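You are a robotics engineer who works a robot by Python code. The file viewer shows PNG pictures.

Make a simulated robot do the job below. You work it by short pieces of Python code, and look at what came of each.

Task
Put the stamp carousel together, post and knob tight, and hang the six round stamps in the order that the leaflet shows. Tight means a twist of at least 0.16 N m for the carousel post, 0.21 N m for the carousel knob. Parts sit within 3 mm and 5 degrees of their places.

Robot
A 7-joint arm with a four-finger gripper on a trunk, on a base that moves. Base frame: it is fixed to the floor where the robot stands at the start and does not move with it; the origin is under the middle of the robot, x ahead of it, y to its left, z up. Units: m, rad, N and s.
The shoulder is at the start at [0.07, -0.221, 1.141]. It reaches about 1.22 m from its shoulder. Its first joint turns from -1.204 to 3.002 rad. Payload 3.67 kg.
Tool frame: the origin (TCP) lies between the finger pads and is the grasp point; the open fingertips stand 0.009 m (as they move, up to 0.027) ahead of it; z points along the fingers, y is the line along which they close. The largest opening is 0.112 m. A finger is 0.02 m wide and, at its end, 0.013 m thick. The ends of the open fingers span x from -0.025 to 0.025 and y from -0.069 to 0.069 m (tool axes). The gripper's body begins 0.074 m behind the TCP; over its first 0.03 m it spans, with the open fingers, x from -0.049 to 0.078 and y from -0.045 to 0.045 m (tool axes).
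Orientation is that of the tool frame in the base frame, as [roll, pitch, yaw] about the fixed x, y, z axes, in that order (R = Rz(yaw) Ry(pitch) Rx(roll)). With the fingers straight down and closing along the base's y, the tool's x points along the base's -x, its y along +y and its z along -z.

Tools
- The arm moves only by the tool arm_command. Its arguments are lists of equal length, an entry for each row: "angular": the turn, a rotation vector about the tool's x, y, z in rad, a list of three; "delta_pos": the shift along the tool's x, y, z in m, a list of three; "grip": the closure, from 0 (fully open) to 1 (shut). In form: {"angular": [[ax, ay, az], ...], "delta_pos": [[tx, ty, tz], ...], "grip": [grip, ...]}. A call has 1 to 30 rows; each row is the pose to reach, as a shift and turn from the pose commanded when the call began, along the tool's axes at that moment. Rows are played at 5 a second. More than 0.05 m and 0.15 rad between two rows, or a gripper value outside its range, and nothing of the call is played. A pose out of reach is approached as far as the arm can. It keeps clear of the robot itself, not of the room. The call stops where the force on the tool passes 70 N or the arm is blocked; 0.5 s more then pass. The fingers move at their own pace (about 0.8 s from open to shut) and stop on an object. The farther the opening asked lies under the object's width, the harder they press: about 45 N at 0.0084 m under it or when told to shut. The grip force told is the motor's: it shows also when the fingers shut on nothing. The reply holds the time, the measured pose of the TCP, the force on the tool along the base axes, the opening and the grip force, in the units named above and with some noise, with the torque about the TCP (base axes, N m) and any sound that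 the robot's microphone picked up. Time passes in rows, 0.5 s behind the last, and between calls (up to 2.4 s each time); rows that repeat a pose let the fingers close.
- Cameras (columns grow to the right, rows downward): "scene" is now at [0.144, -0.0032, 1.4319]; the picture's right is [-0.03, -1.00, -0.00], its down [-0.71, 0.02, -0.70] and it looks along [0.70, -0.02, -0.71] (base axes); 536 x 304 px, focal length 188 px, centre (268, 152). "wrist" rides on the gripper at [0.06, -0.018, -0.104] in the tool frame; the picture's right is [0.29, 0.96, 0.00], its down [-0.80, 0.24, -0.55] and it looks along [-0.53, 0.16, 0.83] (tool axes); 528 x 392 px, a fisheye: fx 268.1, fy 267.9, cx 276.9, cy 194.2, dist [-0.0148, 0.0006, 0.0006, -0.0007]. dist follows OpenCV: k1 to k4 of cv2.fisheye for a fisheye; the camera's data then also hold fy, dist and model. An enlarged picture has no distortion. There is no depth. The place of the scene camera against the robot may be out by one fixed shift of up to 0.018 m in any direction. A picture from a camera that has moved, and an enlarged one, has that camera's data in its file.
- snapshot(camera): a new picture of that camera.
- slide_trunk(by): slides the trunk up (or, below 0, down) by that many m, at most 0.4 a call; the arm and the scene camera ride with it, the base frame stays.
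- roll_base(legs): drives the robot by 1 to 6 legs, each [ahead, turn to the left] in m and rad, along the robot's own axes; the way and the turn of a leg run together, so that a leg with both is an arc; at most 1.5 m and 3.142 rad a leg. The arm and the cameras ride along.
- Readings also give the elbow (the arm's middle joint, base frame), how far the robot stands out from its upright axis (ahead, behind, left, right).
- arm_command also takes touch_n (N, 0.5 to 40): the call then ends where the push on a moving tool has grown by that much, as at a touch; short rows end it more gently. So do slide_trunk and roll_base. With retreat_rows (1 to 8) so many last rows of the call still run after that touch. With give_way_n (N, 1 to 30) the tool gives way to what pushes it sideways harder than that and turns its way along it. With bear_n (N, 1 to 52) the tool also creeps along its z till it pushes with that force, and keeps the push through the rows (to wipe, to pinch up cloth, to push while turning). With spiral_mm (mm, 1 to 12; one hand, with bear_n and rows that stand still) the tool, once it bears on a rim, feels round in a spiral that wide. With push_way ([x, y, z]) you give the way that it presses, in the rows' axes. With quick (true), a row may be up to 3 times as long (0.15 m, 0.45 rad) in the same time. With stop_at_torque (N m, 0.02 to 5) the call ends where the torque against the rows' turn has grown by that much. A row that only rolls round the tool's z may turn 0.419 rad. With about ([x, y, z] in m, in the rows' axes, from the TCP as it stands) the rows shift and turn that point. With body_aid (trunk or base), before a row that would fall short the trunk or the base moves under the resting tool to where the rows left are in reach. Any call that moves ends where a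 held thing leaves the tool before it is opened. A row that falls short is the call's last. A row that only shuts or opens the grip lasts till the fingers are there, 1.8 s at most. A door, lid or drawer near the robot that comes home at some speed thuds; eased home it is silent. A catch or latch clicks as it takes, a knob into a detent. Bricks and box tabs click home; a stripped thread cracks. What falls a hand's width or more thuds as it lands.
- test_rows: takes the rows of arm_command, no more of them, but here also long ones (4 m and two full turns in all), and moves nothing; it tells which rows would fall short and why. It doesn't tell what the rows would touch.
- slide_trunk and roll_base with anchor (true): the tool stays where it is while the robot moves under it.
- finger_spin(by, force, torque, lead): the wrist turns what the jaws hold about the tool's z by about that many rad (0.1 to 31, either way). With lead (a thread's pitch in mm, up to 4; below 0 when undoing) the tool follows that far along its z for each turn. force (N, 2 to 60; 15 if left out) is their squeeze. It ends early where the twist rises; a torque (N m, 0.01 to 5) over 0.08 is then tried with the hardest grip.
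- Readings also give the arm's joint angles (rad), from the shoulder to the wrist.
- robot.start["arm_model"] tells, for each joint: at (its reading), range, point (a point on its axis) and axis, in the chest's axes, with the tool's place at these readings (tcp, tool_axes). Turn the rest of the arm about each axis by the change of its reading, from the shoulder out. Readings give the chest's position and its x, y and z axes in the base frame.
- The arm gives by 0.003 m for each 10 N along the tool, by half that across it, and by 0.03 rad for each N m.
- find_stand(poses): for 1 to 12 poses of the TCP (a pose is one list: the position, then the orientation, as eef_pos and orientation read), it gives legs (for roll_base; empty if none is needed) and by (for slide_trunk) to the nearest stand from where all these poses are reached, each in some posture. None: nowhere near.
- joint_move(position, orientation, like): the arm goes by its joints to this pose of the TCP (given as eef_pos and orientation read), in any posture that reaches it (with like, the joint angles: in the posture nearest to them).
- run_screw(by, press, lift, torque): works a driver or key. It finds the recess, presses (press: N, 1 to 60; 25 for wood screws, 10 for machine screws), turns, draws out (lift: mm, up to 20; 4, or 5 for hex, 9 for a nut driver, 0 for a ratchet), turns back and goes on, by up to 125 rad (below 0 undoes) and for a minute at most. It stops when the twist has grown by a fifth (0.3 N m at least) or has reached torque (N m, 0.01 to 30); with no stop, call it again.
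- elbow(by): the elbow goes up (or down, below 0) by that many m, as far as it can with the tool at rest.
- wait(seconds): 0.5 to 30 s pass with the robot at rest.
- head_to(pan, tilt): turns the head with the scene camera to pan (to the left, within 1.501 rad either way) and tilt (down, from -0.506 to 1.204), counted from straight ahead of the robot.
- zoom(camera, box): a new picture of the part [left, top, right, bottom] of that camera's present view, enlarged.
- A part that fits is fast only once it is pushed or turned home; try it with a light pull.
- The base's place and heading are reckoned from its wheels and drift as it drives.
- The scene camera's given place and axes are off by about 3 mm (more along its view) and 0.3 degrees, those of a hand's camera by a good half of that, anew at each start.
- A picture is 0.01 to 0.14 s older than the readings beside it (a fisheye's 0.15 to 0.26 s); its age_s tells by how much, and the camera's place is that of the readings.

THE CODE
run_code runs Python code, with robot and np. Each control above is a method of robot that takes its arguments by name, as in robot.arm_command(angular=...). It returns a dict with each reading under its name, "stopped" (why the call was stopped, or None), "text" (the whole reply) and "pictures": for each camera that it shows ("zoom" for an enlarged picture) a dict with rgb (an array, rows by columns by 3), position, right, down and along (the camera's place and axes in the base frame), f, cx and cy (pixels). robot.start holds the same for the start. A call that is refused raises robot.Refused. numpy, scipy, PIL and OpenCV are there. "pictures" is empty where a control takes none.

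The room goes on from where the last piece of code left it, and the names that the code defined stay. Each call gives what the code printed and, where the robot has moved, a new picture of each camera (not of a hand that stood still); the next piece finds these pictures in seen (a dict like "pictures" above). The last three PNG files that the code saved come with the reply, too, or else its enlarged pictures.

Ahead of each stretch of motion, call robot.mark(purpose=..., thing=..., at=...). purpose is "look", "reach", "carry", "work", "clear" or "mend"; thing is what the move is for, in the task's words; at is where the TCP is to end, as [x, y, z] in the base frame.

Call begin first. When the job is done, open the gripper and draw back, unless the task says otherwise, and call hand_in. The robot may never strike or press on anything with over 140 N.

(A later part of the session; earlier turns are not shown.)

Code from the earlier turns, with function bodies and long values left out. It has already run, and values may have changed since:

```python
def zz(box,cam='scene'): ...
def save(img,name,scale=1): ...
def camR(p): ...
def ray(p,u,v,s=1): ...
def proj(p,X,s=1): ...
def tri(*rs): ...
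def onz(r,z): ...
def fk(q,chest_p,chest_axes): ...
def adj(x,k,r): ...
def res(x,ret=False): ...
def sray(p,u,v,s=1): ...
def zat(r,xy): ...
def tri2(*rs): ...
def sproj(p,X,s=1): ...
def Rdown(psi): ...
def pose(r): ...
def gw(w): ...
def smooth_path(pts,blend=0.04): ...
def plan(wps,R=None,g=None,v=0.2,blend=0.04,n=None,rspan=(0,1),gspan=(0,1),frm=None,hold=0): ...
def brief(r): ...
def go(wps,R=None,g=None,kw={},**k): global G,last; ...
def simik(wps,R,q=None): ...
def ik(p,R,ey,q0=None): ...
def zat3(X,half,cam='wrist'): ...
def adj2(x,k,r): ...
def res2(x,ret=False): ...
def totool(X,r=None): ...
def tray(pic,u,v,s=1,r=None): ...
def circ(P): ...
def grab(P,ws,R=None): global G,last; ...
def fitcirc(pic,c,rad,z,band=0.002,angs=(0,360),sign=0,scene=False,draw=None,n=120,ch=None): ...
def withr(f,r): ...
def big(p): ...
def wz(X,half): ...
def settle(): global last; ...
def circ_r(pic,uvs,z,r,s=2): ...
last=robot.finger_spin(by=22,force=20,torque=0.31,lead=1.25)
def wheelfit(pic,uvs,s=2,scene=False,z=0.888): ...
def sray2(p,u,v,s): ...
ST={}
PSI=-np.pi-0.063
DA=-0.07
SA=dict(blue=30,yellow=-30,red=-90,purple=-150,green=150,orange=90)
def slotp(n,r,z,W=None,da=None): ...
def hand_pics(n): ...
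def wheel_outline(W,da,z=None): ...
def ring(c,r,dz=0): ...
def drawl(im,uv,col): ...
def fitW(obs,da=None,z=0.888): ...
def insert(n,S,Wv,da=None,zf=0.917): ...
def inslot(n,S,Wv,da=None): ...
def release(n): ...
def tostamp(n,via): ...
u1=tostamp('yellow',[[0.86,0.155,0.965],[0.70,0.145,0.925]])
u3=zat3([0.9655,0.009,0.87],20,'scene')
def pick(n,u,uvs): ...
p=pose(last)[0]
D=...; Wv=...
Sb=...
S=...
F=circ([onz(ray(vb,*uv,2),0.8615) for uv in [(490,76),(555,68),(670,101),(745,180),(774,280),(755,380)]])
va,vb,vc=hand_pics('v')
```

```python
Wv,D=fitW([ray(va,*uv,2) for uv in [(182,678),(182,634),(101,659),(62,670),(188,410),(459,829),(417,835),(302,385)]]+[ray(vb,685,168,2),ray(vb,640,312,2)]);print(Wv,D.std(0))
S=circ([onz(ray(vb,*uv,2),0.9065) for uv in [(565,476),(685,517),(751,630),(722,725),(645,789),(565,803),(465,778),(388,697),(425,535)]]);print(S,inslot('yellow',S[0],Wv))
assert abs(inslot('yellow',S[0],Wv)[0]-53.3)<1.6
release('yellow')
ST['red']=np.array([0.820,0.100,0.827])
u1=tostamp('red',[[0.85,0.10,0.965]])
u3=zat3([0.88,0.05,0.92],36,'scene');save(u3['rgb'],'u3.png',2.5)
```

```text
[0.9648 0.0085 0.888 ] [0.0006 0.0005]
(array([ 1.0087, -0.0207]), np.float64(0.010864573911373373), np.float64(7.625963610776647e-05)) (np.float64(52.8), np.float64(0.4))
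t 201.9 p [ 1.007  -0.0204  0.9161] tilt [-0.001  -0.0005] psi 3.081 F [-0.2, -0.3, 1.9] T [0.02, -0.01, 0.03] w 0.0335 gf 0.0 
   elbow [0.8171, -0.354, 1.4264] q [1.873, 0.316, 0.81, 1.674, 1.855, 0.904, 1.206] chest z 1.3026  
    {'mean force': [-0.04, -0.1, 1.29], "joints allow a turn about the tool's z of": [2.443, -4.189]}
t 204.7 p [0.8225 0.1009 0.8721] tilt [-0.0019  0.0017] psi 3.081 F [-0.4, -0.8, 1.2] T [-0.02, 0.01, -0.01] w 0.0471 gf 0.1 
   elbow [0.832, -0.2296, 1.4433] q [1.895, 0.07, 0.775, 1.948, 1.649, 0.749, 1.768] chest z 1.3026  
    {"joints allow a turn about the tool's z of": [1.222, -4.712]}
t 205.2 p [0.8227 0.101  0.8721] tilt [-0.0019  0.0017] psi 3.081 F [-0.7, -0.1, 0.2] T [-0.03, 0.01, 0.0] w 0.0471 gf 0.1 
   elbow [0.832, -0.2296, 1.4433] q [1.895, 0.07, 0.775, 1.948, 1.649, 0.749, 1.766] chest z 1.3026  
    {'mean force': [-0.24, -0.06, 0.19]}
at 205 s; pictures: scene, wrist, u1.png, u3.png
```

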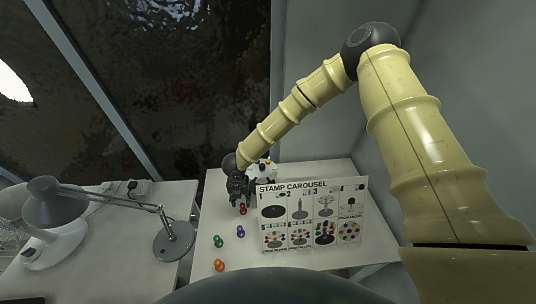

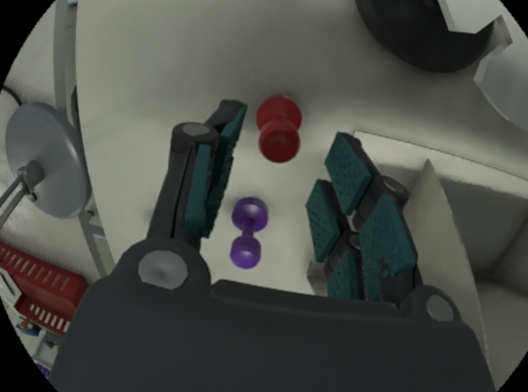

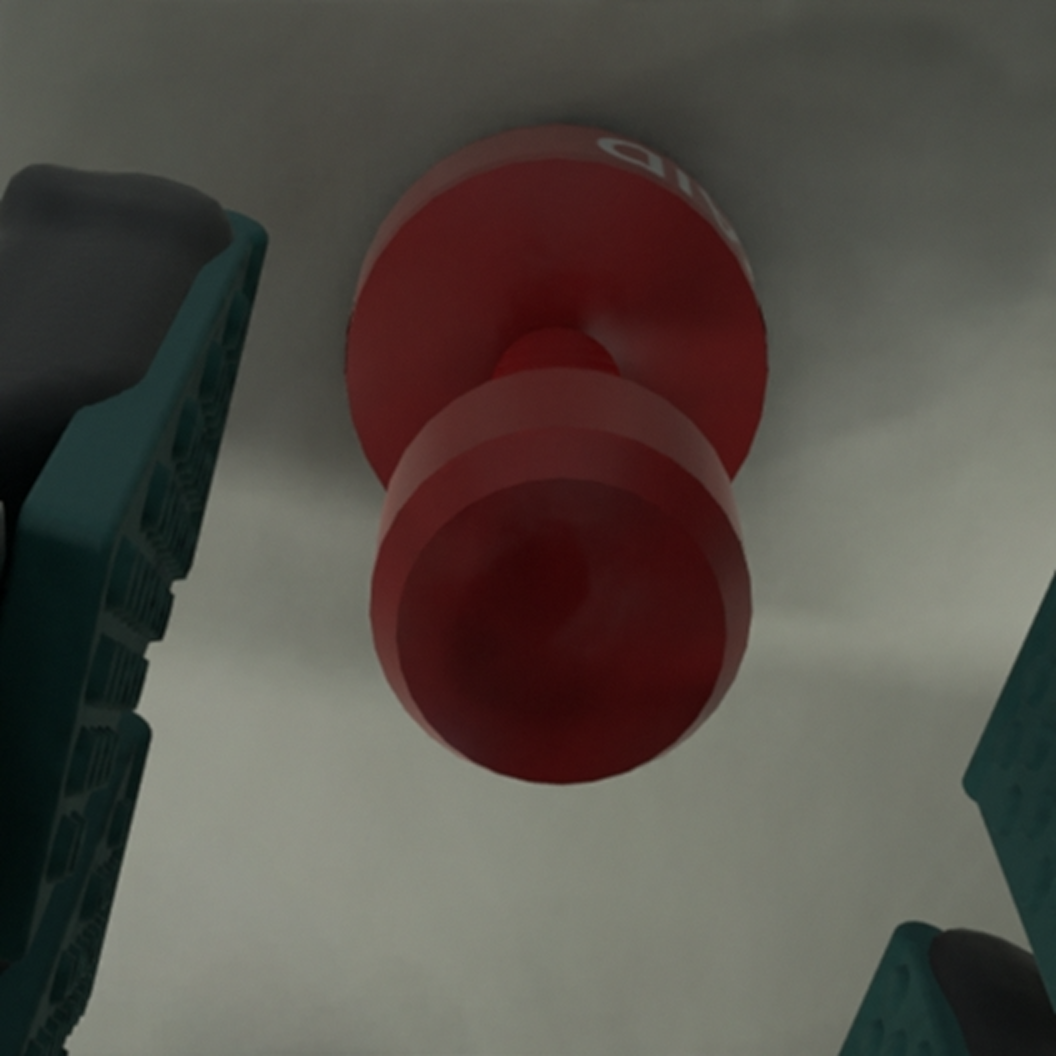

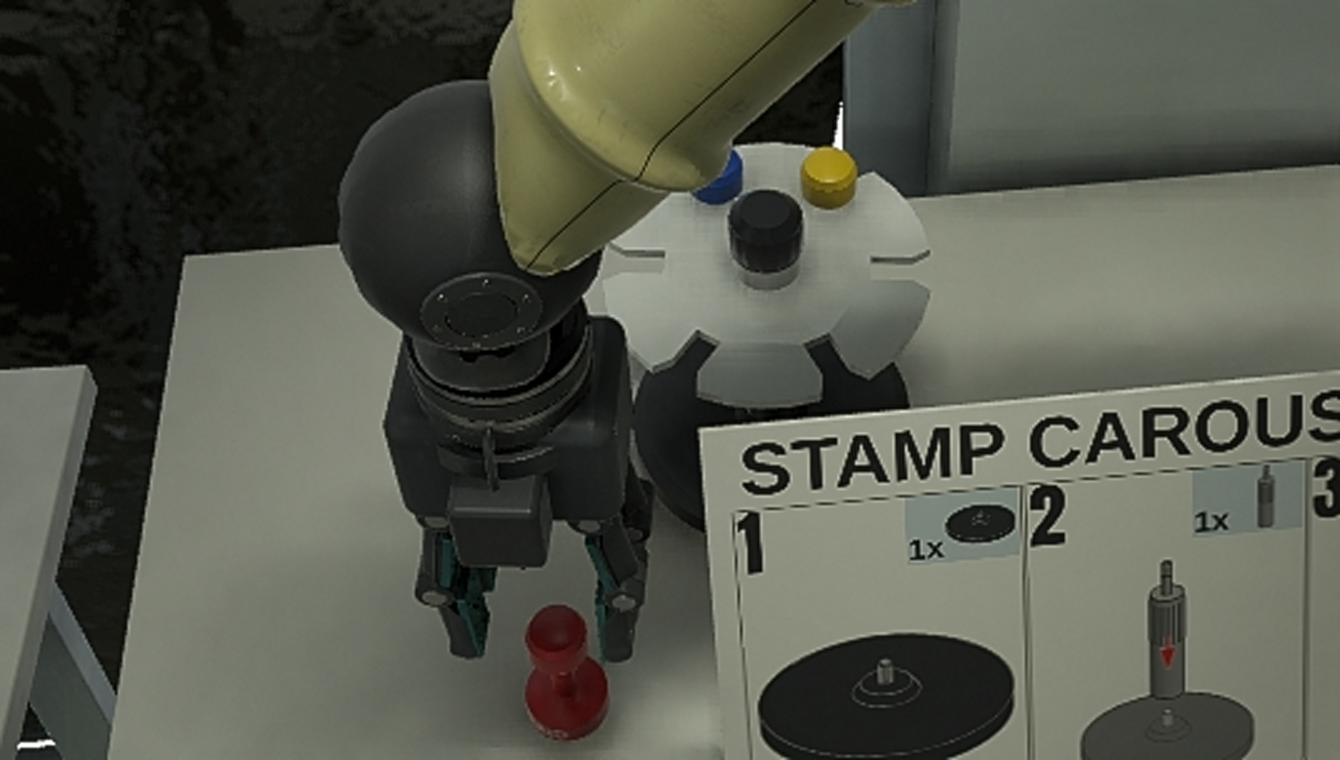

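```python
pick('red',u1,[(397,635),(447,522),(562,478),(679,524),(727,635),(675,745),(562,785),(447,743)])
p=pose(last)[0]
way=[[p[0]+0.004,p[1],0.95],[0.885,0.06,0.995],[0.92,-0.05,0.995],slotp('red',0.108,0.985),slotp('red',0.104,0.93),slotp('red',0.094,0.925)]
simik(way,Rdown(PSI))
```

```text
red (array([0.8225, 0.1002]), np.float64(0.011033532267017723), np.float64(3.874956055093032e-05))
t 206.2 p [0.8227 0.0996 0.8369] tilt [ 0.0059 -0.001 ] psi 3.075 F [-0.2, -0.2, -0.2] T [0.0, -0.02, 0.0] w 0.0419 gf 0.1 
   elbow [0.84, -0.219, 1.4179] q [1.85, 0.045, 0.742, 1.92, 1.59, 0.721, 1.815] chest z 1.3026  
    {"joints allow a turn about the tool's z of": [1.222, -4.712]}
t 207.4 p [0.8226 0.1019 0.8373] tilt [0.0061 0.0012] psi 3.075 F [0.4, -0.5, 0.4] T [-0.01, 0.02, 0.0] w 0.024 gf 26.4 
   elbow [0.84, -0.219, 1.4179] q [1.85, 0.045, 0.744, 1.918, 1.593, 0.721, 1.812] chest z 1.3026  
    {'mean force': [0.24, -0.1, 0.03], "joints allow a turn about the tool's z of": [1.222, -4.712]}
[0.8225 0.1011 0.8392] [1.85 0.04 0.74 1.92 1.59 0.72 1.81] [ 0.8378 -0.2188  1.4203]
[0.8263 0.1011 0.9225] [1.96 0.1  0.82 1.98 1.72 0.79 1.73] [ 0.8206 -0.2465  1.4772]
[0.8691 0.0699 0.9822] [2.02 0.21 0.86 1.96 1.83 0.87 1.56] [ 0.8039 -0.3002  1.5049]
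[ 0.9048 -0.0022  0.995 ] [2.04 0.34 0.82 1.96 1.84 0.9  1.42] [ 0.7866 -0.3677  1.5069]
[ 0.9404 -0.0768  0.9895] [2.04 0.45 0.77 1.92 1.84 0.92 1.27] [ 0.7691 -0.4256  1.4954]
[ 0.9584 -0.0854  0.925 ] [1.94 0.43 0.74 1.85 1.78 0.86 1.26] [ 0.7896 -0.415   1.454 ]
at 207 s; pictures: scene, wrist
```

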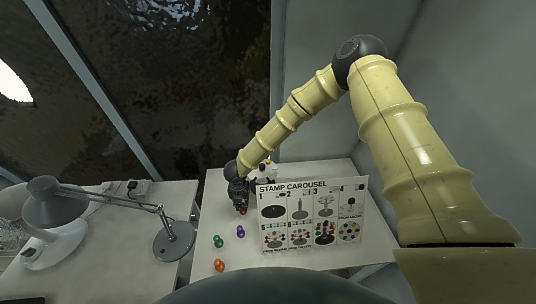

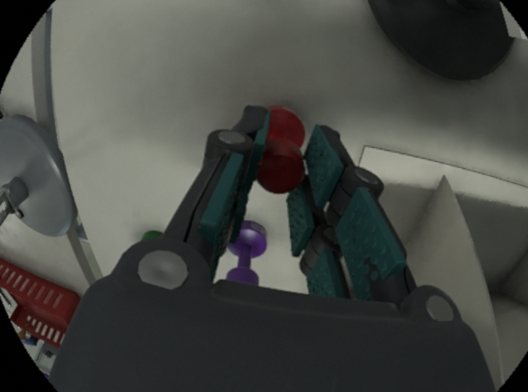

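```python
go([[p[0]+0.004,p[1],0.95],[0.865,0.08,1.015]],Rdown(PSI),v=0.22,blend=0.05)
tgt=slotp('red',0.108,1.005)
q1_=ik(tgt,Rdown(PSI),-0.32);q0_=np.array(last['joint angles'])
tr=np.array([fk(q0_+(q1_-q0_)*u,last['chest position'],last['chest axes'])[1] for u in np.linspace(0,1,9)]);print(tr)
assert tr[:,2].min()>0.99
last=robot.joint_move(position=tgt.tolist(),orientation=Rdown(PSI).as_euler('xyz').tolist(),like=q1_.tolist());brief(last)
go([slotp('red',0.106,0.93),slotp('red',0.093,0.925)],Rdown(PSI),v=0.15,blend=0.012)
settle()
va,vb,vc=hand_pics('v')
```

```text
t 209.4 p [0.8653 0.0783 1.0156] tilt [-0.0012 -0.0035] psi 3.081 F [-0.7, -0.3, 0.7] T [0.0, -0.01, -0.01] w 0.024 gf 26.7 
   elbow [0.7972, -0.3022, 1.5225] q [2.056, 0.213, 0.899, 1.963, 1.881, 0.916, 1.538] chest z 1.3026  
    {"joints allow a turn about the tool's z of": [2.094, -4.538]}
[[ 0.8651  0.0789  1.0161]
 [ 0.8746  0.0592  1.01  ]
 [ 0.8848  0.0388  1.0052]
 [ 0.8957  0.0177  1.0018]
 [ 0.9071 -0.0041  0.9997]
 [ 0.9191 -0.0266  0.9989]
 [ 0.9315 -0.05    0.9995]
 [ 0.9444 -0.0742  1.0016]
 [ 0.9574 -0.0993  1.005 ]]
t 211.1 p [ 0.959  -0.0997  1.0038] tilt [-0.0052 -0.0023] psi 3.077 F [0.5, -0.4, -0.5] T [-0.02, -0.01, -0.02] w 0.024 gf 25.6 
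   elbow [0.7477, -0.3262, 1.5921] q [2.248, 0.243, 0.457, 1.895, 2.239, 0.658, 0.979] chest z 1.3011  
t 212.5 p [ 0.9563 -0.0843  0.9262] tilt [ 0.0039 -0.0018] psi 3.078 F [0.7, 0.2, -0.5] T [-0.02, -0.01, 0.01] w 0.024 gf 26.1 
   elbow [0.7845, -0.29, 1.5505] q [2.133, 0.166, 0.421, 1.857, 2.169, 0.545, 1.063] chest z 1.3012  
    {"joints allow a turn about the tool's z of": [2.443, -4.189]}
t 213.0 p [ 0.9563 -0.0843  0.9263] tilt [ 0.0039 -0.0018] psi 3.078 F [0.5, -0.1, -0.7] T [0.03, 0.01, 0.02] w 0.024 gf 25.6 
   elbow [0.7845, -0.29, 1.5505] q [2.133, 0.166, 0.421, 1.857, 2.169, 0.545, 1.061] chest z 1.3012  
    {'mean force': [0.45, -0.02, -0.08]}
at 213 s; pictures: scene, wrist, va.png, vb.png, vc.png
```

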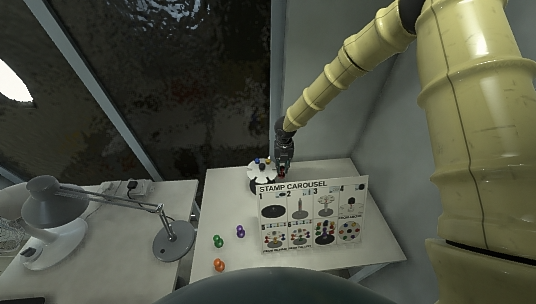

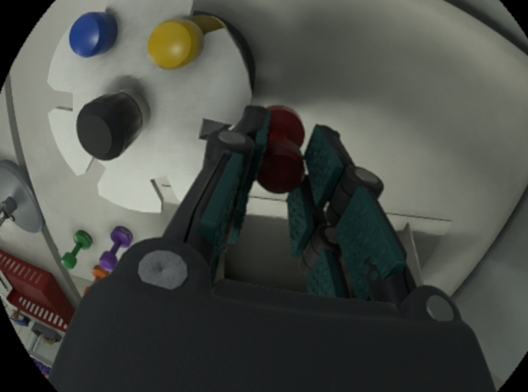

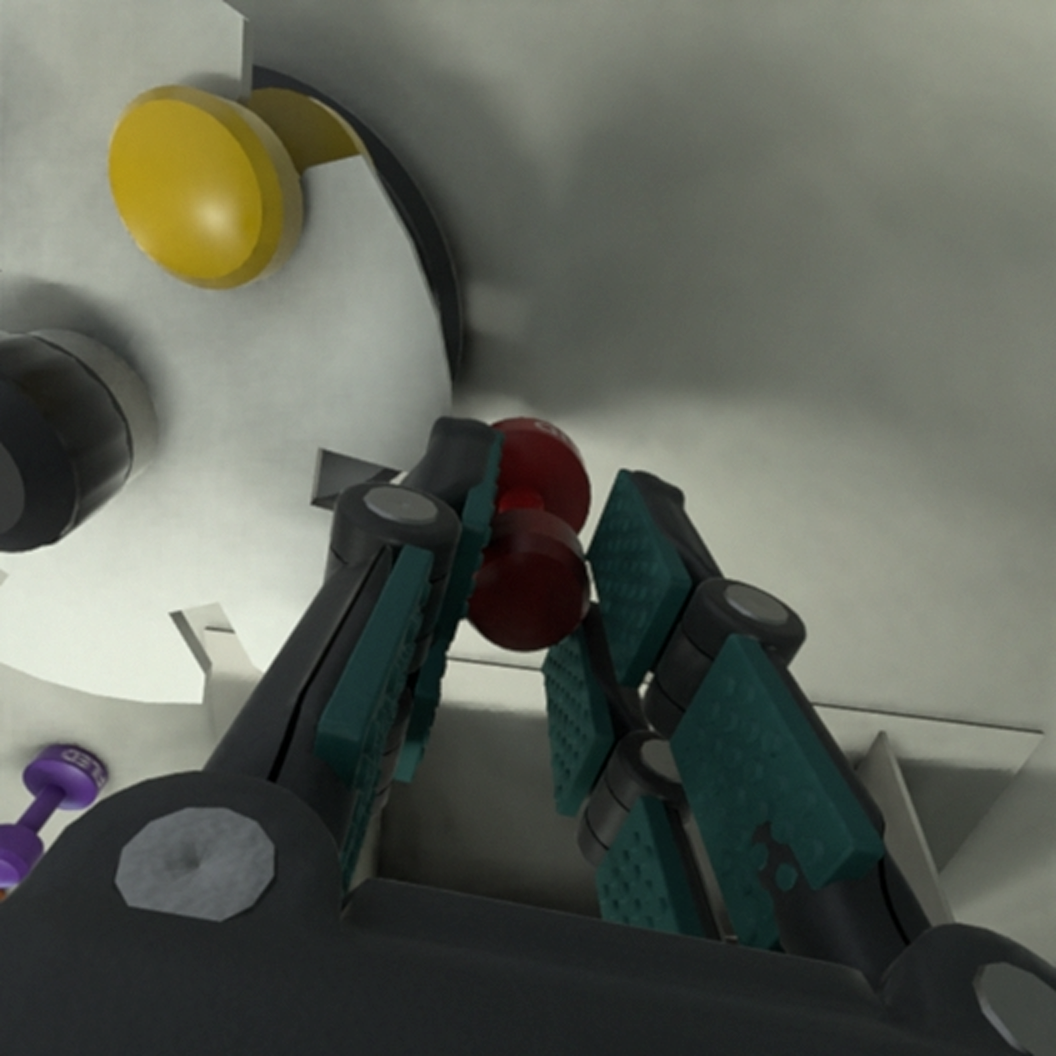

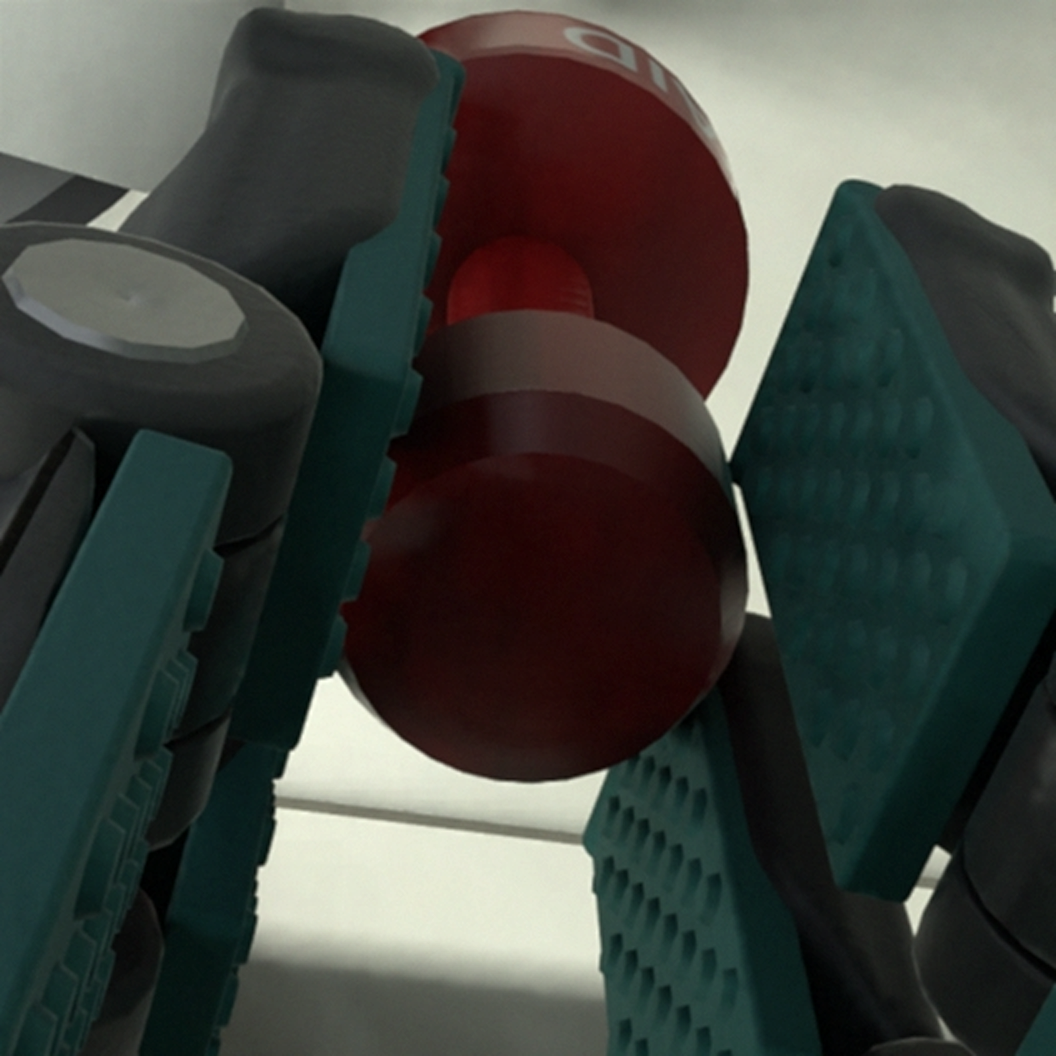

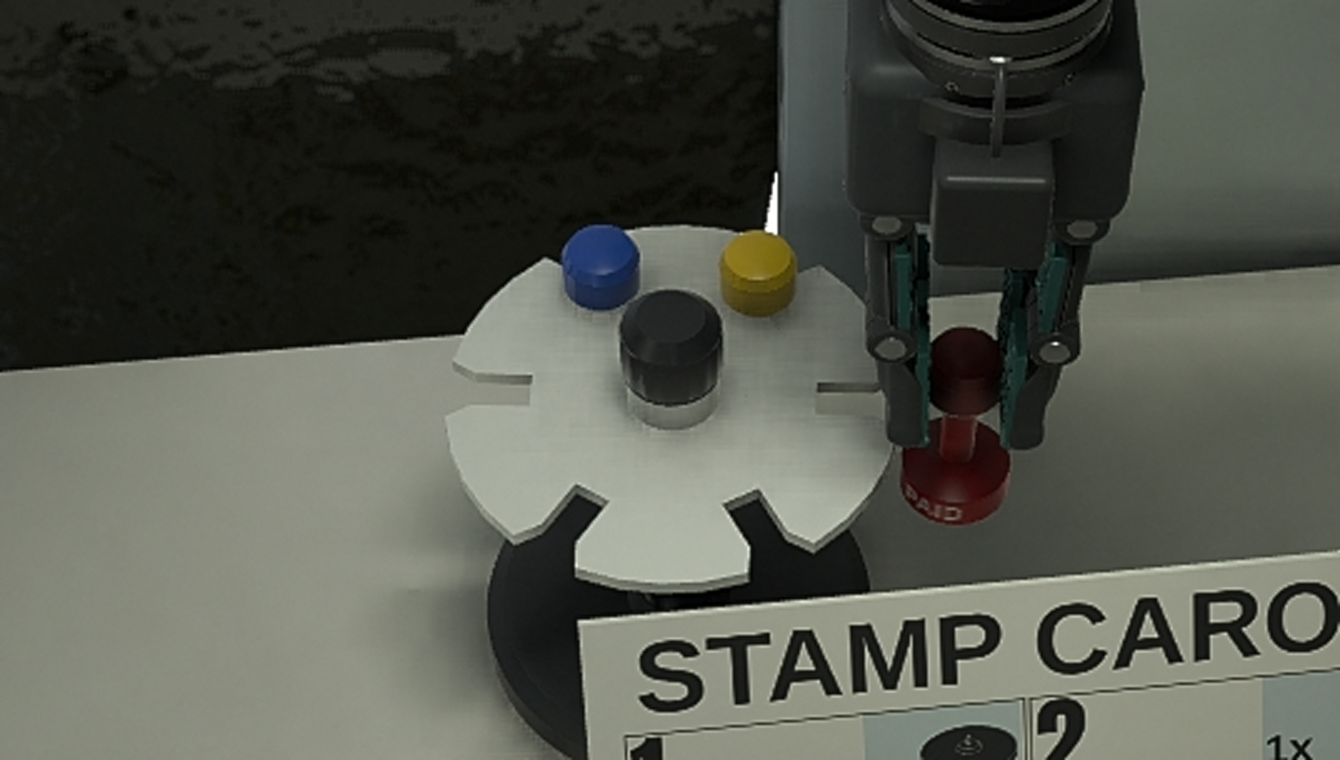

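```python
def topring(pic,u,vt,z):  # in-hand top ring from its top point
    base=np.array([(565,476),(685,517),(751,630),(722,725),(645,789),(565,803),(465,778),(388,697),(425,535)])+[u-565,vt-476]
    return circ([onz(ray(pic,*uv,2),z) for uv in base])
Wv,D=fitW([ray(va,*uv,2) for uv in [(318,448),(310,504),(218,603),(168,613),(205,674),(201,704),(361,154),(306,169),(243,17)]]);print(Wv,D.std(0),D[:2])
z=pose(last)[0][2]
S=topring(vb,533,453,z-0.0103);print(S,inslot('red',S[0],Wv))
F=circ([onz(ray(vb,*uv,2),z-0.0653) for uv in [(463,61),(528,53),(643,86),(719,165),(748,265),(728,365)]]);print(F,inslot('red',F[0],Wv))
insert('red',0.65*S[0]+0.35*F[0],Wv,zf=0.916)
va,vb,vc=hand_pics('v')
```

```text
[0.9651 0.0104 0.888 ] [0.0004 0.0002] [[0.     0.002 ]
 [0.0004 0.002 ]]
(array([ 0.9572, -0.0831]), np.float64(0.010772819660865608), np.float64(7.429448945985126e-05)) (np.float64(93.7), np.float64(-1.3))
(array([ 0.9566, -0.0828]), np.float64(0.017964571248978198), np.float64(5.462420379027024e-05)) (np.float64(93.6), np.float64(-1.9))
t 216.0 p [ 0.9615 -0.0445  0.9164] tilt [0.004  0.0003] psi 3.078 F [1.4, 1.4, 2.1] T [0.03, 0.05, -0.01] w 0.024 gf 26.1 
   elbow [0.7956, -0.2598, 1.5331] q [2.1, 0.105, 0.45, 1.813, 2.192, 0.55, 1.093] chest z 1.302 STOP stopped in row 13: the force on the tool changed by as much as was asked; the commanded pose now lies on the row's line, as far along as the tool got
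    {"joints allow a turn about the tool's z of": [2.443, -4.189], 'stopped in row 13': "the force on the tool changed by as much as was asked; the commanded pose now lies on the row's line, as far along as the tool got"}
at 216 s; pictures: scene, wrist, va.png, vb.png, vc.png
```

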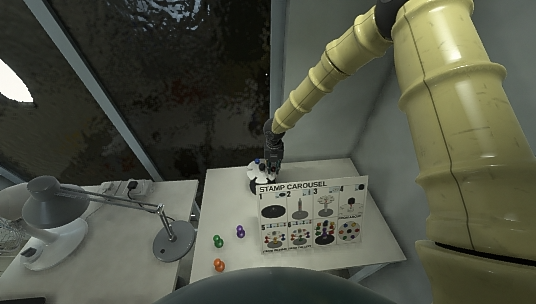

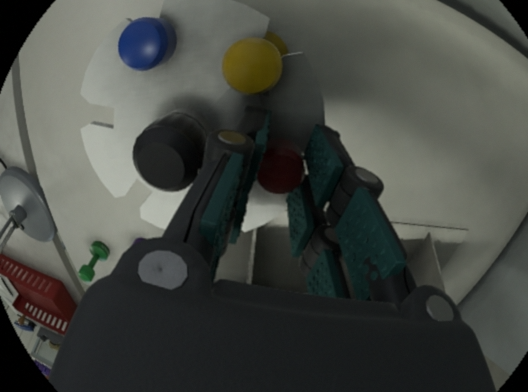

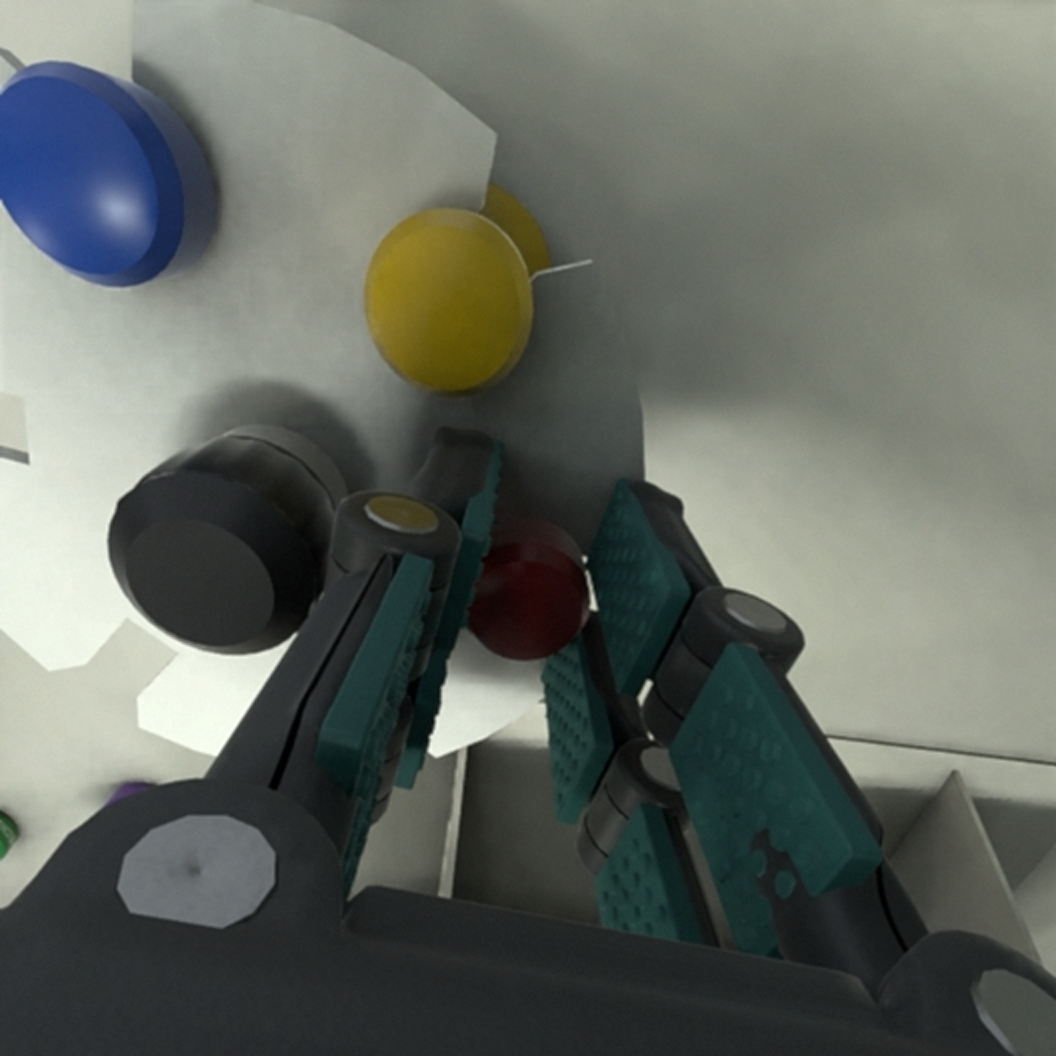

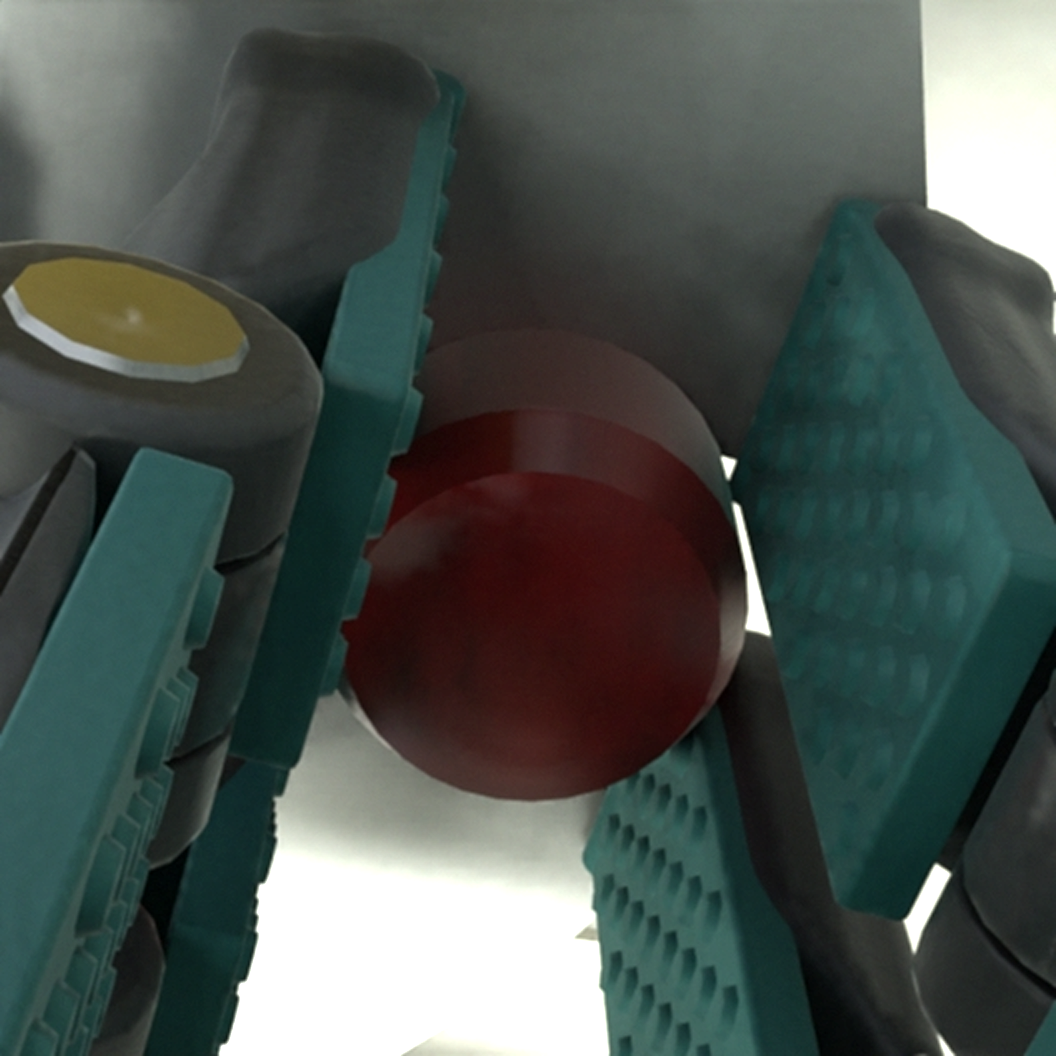

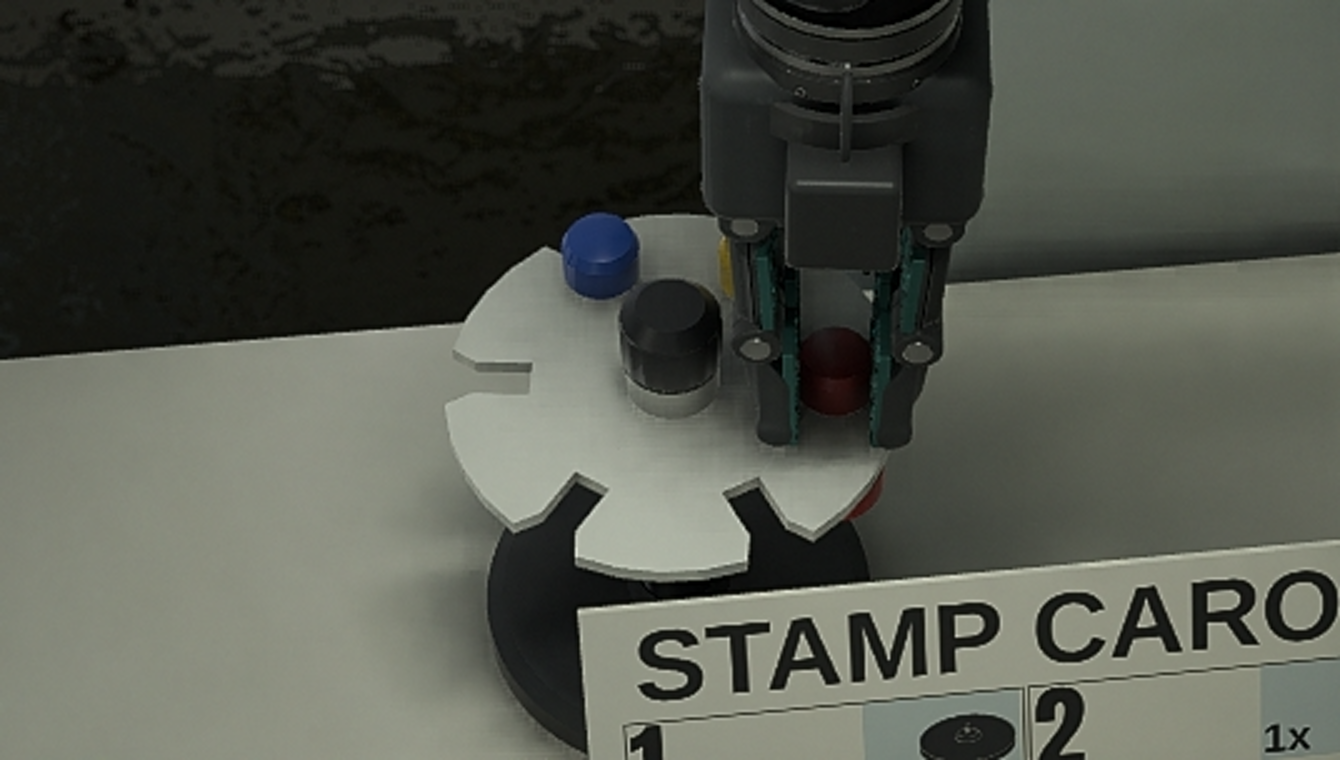

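```python
Wv,D=fitW([ray(va,*uv,2) for uv in [(497,134),(484,207),(592,263),(538,275),(30,465),(22,398),(49,671),(85,665),(137,695),(138,728)]]);print(Wv,D.std(0))
S=topring(vb,532,473,0.9065);print(S,inslot('red',S[0],Wv))
assert abs(inslot('red',S[0],Wv)[0]-53.3)<1.6
release('red')
for n in ('purple','green','orange'): ST[n]=ST[n]-[0.001,0.0005,0]
u1=tostamp('purple',[[0.885,0.125,0.97],[0.76,0.135,0.93]])
u3=zat3([0.85,0.05,0.92],40,'scene');save(u3['rgb'],'u3.png',2.5)
```

```text
[0.9647 0.0082 0.888 ] [0.0009 0.0007]
(array([ 0.9611, -0.0435]), np.float64(0.010711987519944623), np.float64(7.38622543164215e-05)) (np.float64(51.8), np.float64(0.0))
t 216.6 p [ 0.9615 -0.0446  0.9164] tilt [0.002  0.0005] psi 3.080 F [0.2, -0.5, 1.8] T [-0.02, 0.0, 0.01] w 0.0338 gf 0.0 
   elbow [0.7952, -0.2591, 1.5369] q [2.1, 0.106, 0.452, 1.813, 2.192, 0.552, 1.089] chest z 1.3021  
    {'mean force': [-0.04, -0.31, 1.09], "joints allow a turn about the tool's z of": [2.443, -4.189]}
t 220.6 p [0.7177 0.105  0.873 ] tilt [0.0041 0.0013] psi 3.079 F [-0.2, 0.8, 0.8] T [0.02, -0.02, -0.01] w 0.0465 gf 0.1 
   elbow [0.8167, -0.1654, 1.4787] q [1.976, -0.059, 0.73, 2.136, 1.492, 0.639, 2.119] chest z 1.3017  
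    {"joints allow a turn about the tool's z of": [0.873, -5.061]}
t 221.1 p [0.7177 0.1048 0.8728] tilt [0.0041 0.0013] psi 3.079 F [0.7, 0.2, -0.2] T [-0.05, 0.03, 0.04] w 0.0465 gf 0.1 
   elbow [0.8167, -0.1654, 1.4787] q [1.976, -0.059, 0.728, 2.136, 1.492, 0.639, 2.119] chest z 1.3017  
    {'mean force': [-0.28, -0.16, 0.06]}
at 221 s; pictures: scene, wrist, u1.png, u3.png
```

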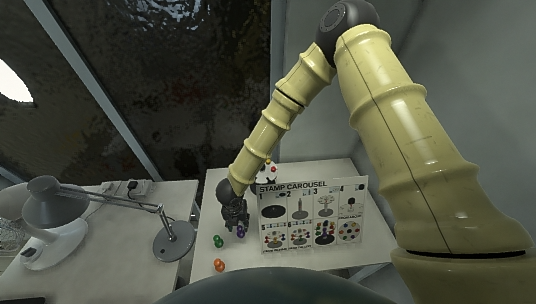

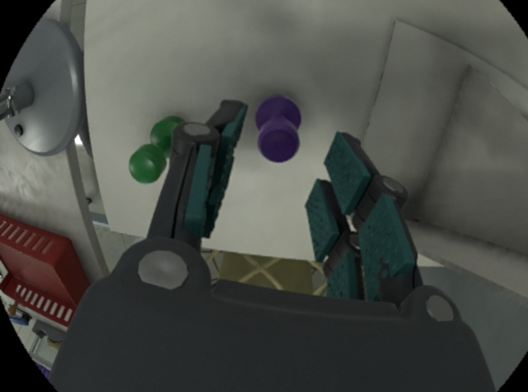

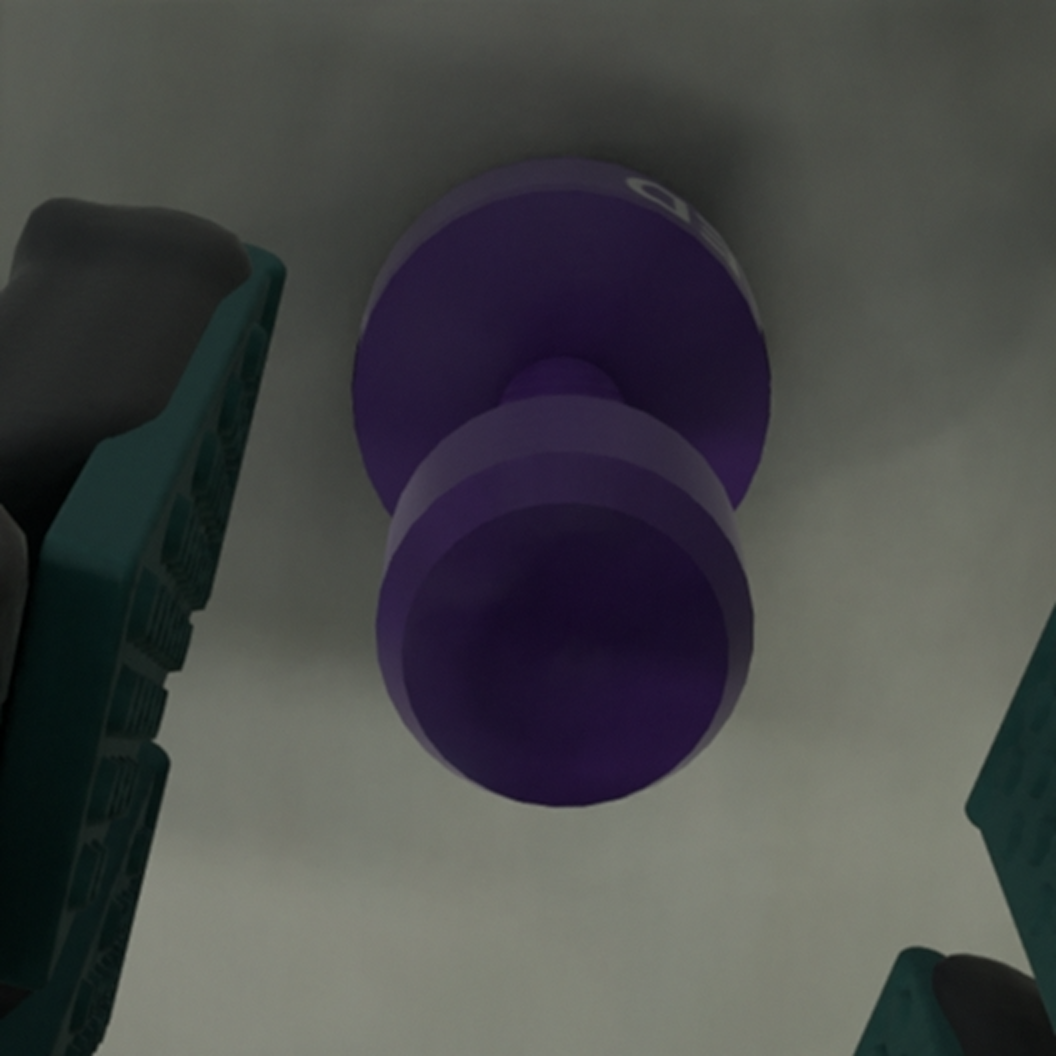

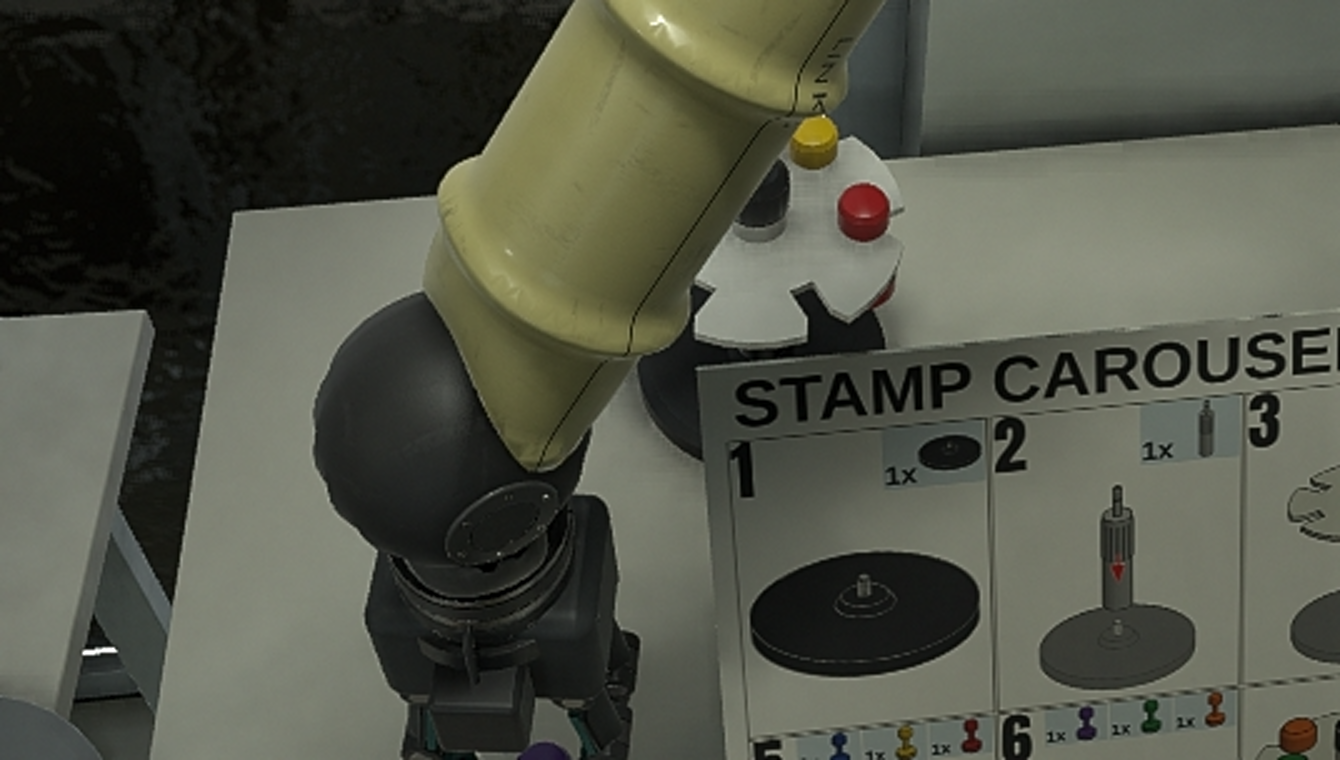

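```python
pick('purple',u1,[(403,658),(452,546),(566,502),(682,548),(729,658),(678,768),(566,807),(452,766)])
p=pose(last)[0]
go([[p[0]+0.003,p[1]+0.012,0.924],[0.867,0.125,0.925],[0.869,-0.02,0.925],slotp('purple',0.092,0.925)],Rdown(PSI),v=0.17,blend=[0.04,0.04,0.012])
settle()
va,vb,vc=hand_pics('v')
```

```text
purple (array([0.7182, 0.1032]), np.float64(0.011070447777888782), np.float64(5.595780441666486e-05))
t 222.2 p [0.7186 0.1036 0.8368] tilt [0.0021 0.0015] psi 3.081 F [-0.6, -0.1, -0.3] T [-0.01, -0.05, 0.02] w 0.0422 gf 0.0 
   elbow [0.824, -0.1528, 1.4489] q [1.916, -0.079, 0.691, 2.105, 1.417, 0.625, 2.162] chest z 1.3017  
    {"joints allow a turn about the tool's z of": [0.873, -3.665]}
t 223.2 p [0.7188 0.1035 0.8366] tilt [0.0022 0.0025] psi 3.081 F [-0.7, -0.1, 0.3] T [0.0, 0.05, -0.01] w 0.0238 gf 26.9 
   elbow [0.824, -0.1528, 1.4489] q [1.915, -0.079, 0.691, 2.103, 1.417, 0.625, 2.161] chest z 1.3017  
    {'mean force': [-0.14, 0.14, 0.18], "joints allow a turn about the tool's z of": [0.873, -3.665]}
t 226.5 p [ 0.8814 -0.0308  0.9248] tilt [-0.0022 -0.0035] psi 3.081 F [-0.2, 0.7, -0.3] T [-0.04, -0.01, 0.02] w 0.0238 gf 25.6 
   elbow [0.7956, -0.3531, 1.4924] q [2.018, 0.304, 0.684, 1.995, 1.751, 0.754, 1.478] chest z 1.3017  
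    {"joints allow a turn about the tool's z of": [2.269, -4.363]}
t 227.0 p [ 0.8814 -0.0312  0.9245] tilt [-0.0022 -0.0035] psi 3.081 F [0.2, 0.0, -0.2] T [0.0, 0.04, -0.01] w 0.0238 gf 25.8 
   elbow [0.7972, -0.3521, 1.491] q [2.016, 0.304, 0.684, 1.997, 1.749, 0.752, 1.478] chest z 1.3017  
    {'mean force': [0.09, 0.2, -0.16]}
at 227 s; pictures: scene, wrist, va.png, vb.png, vc.png
```

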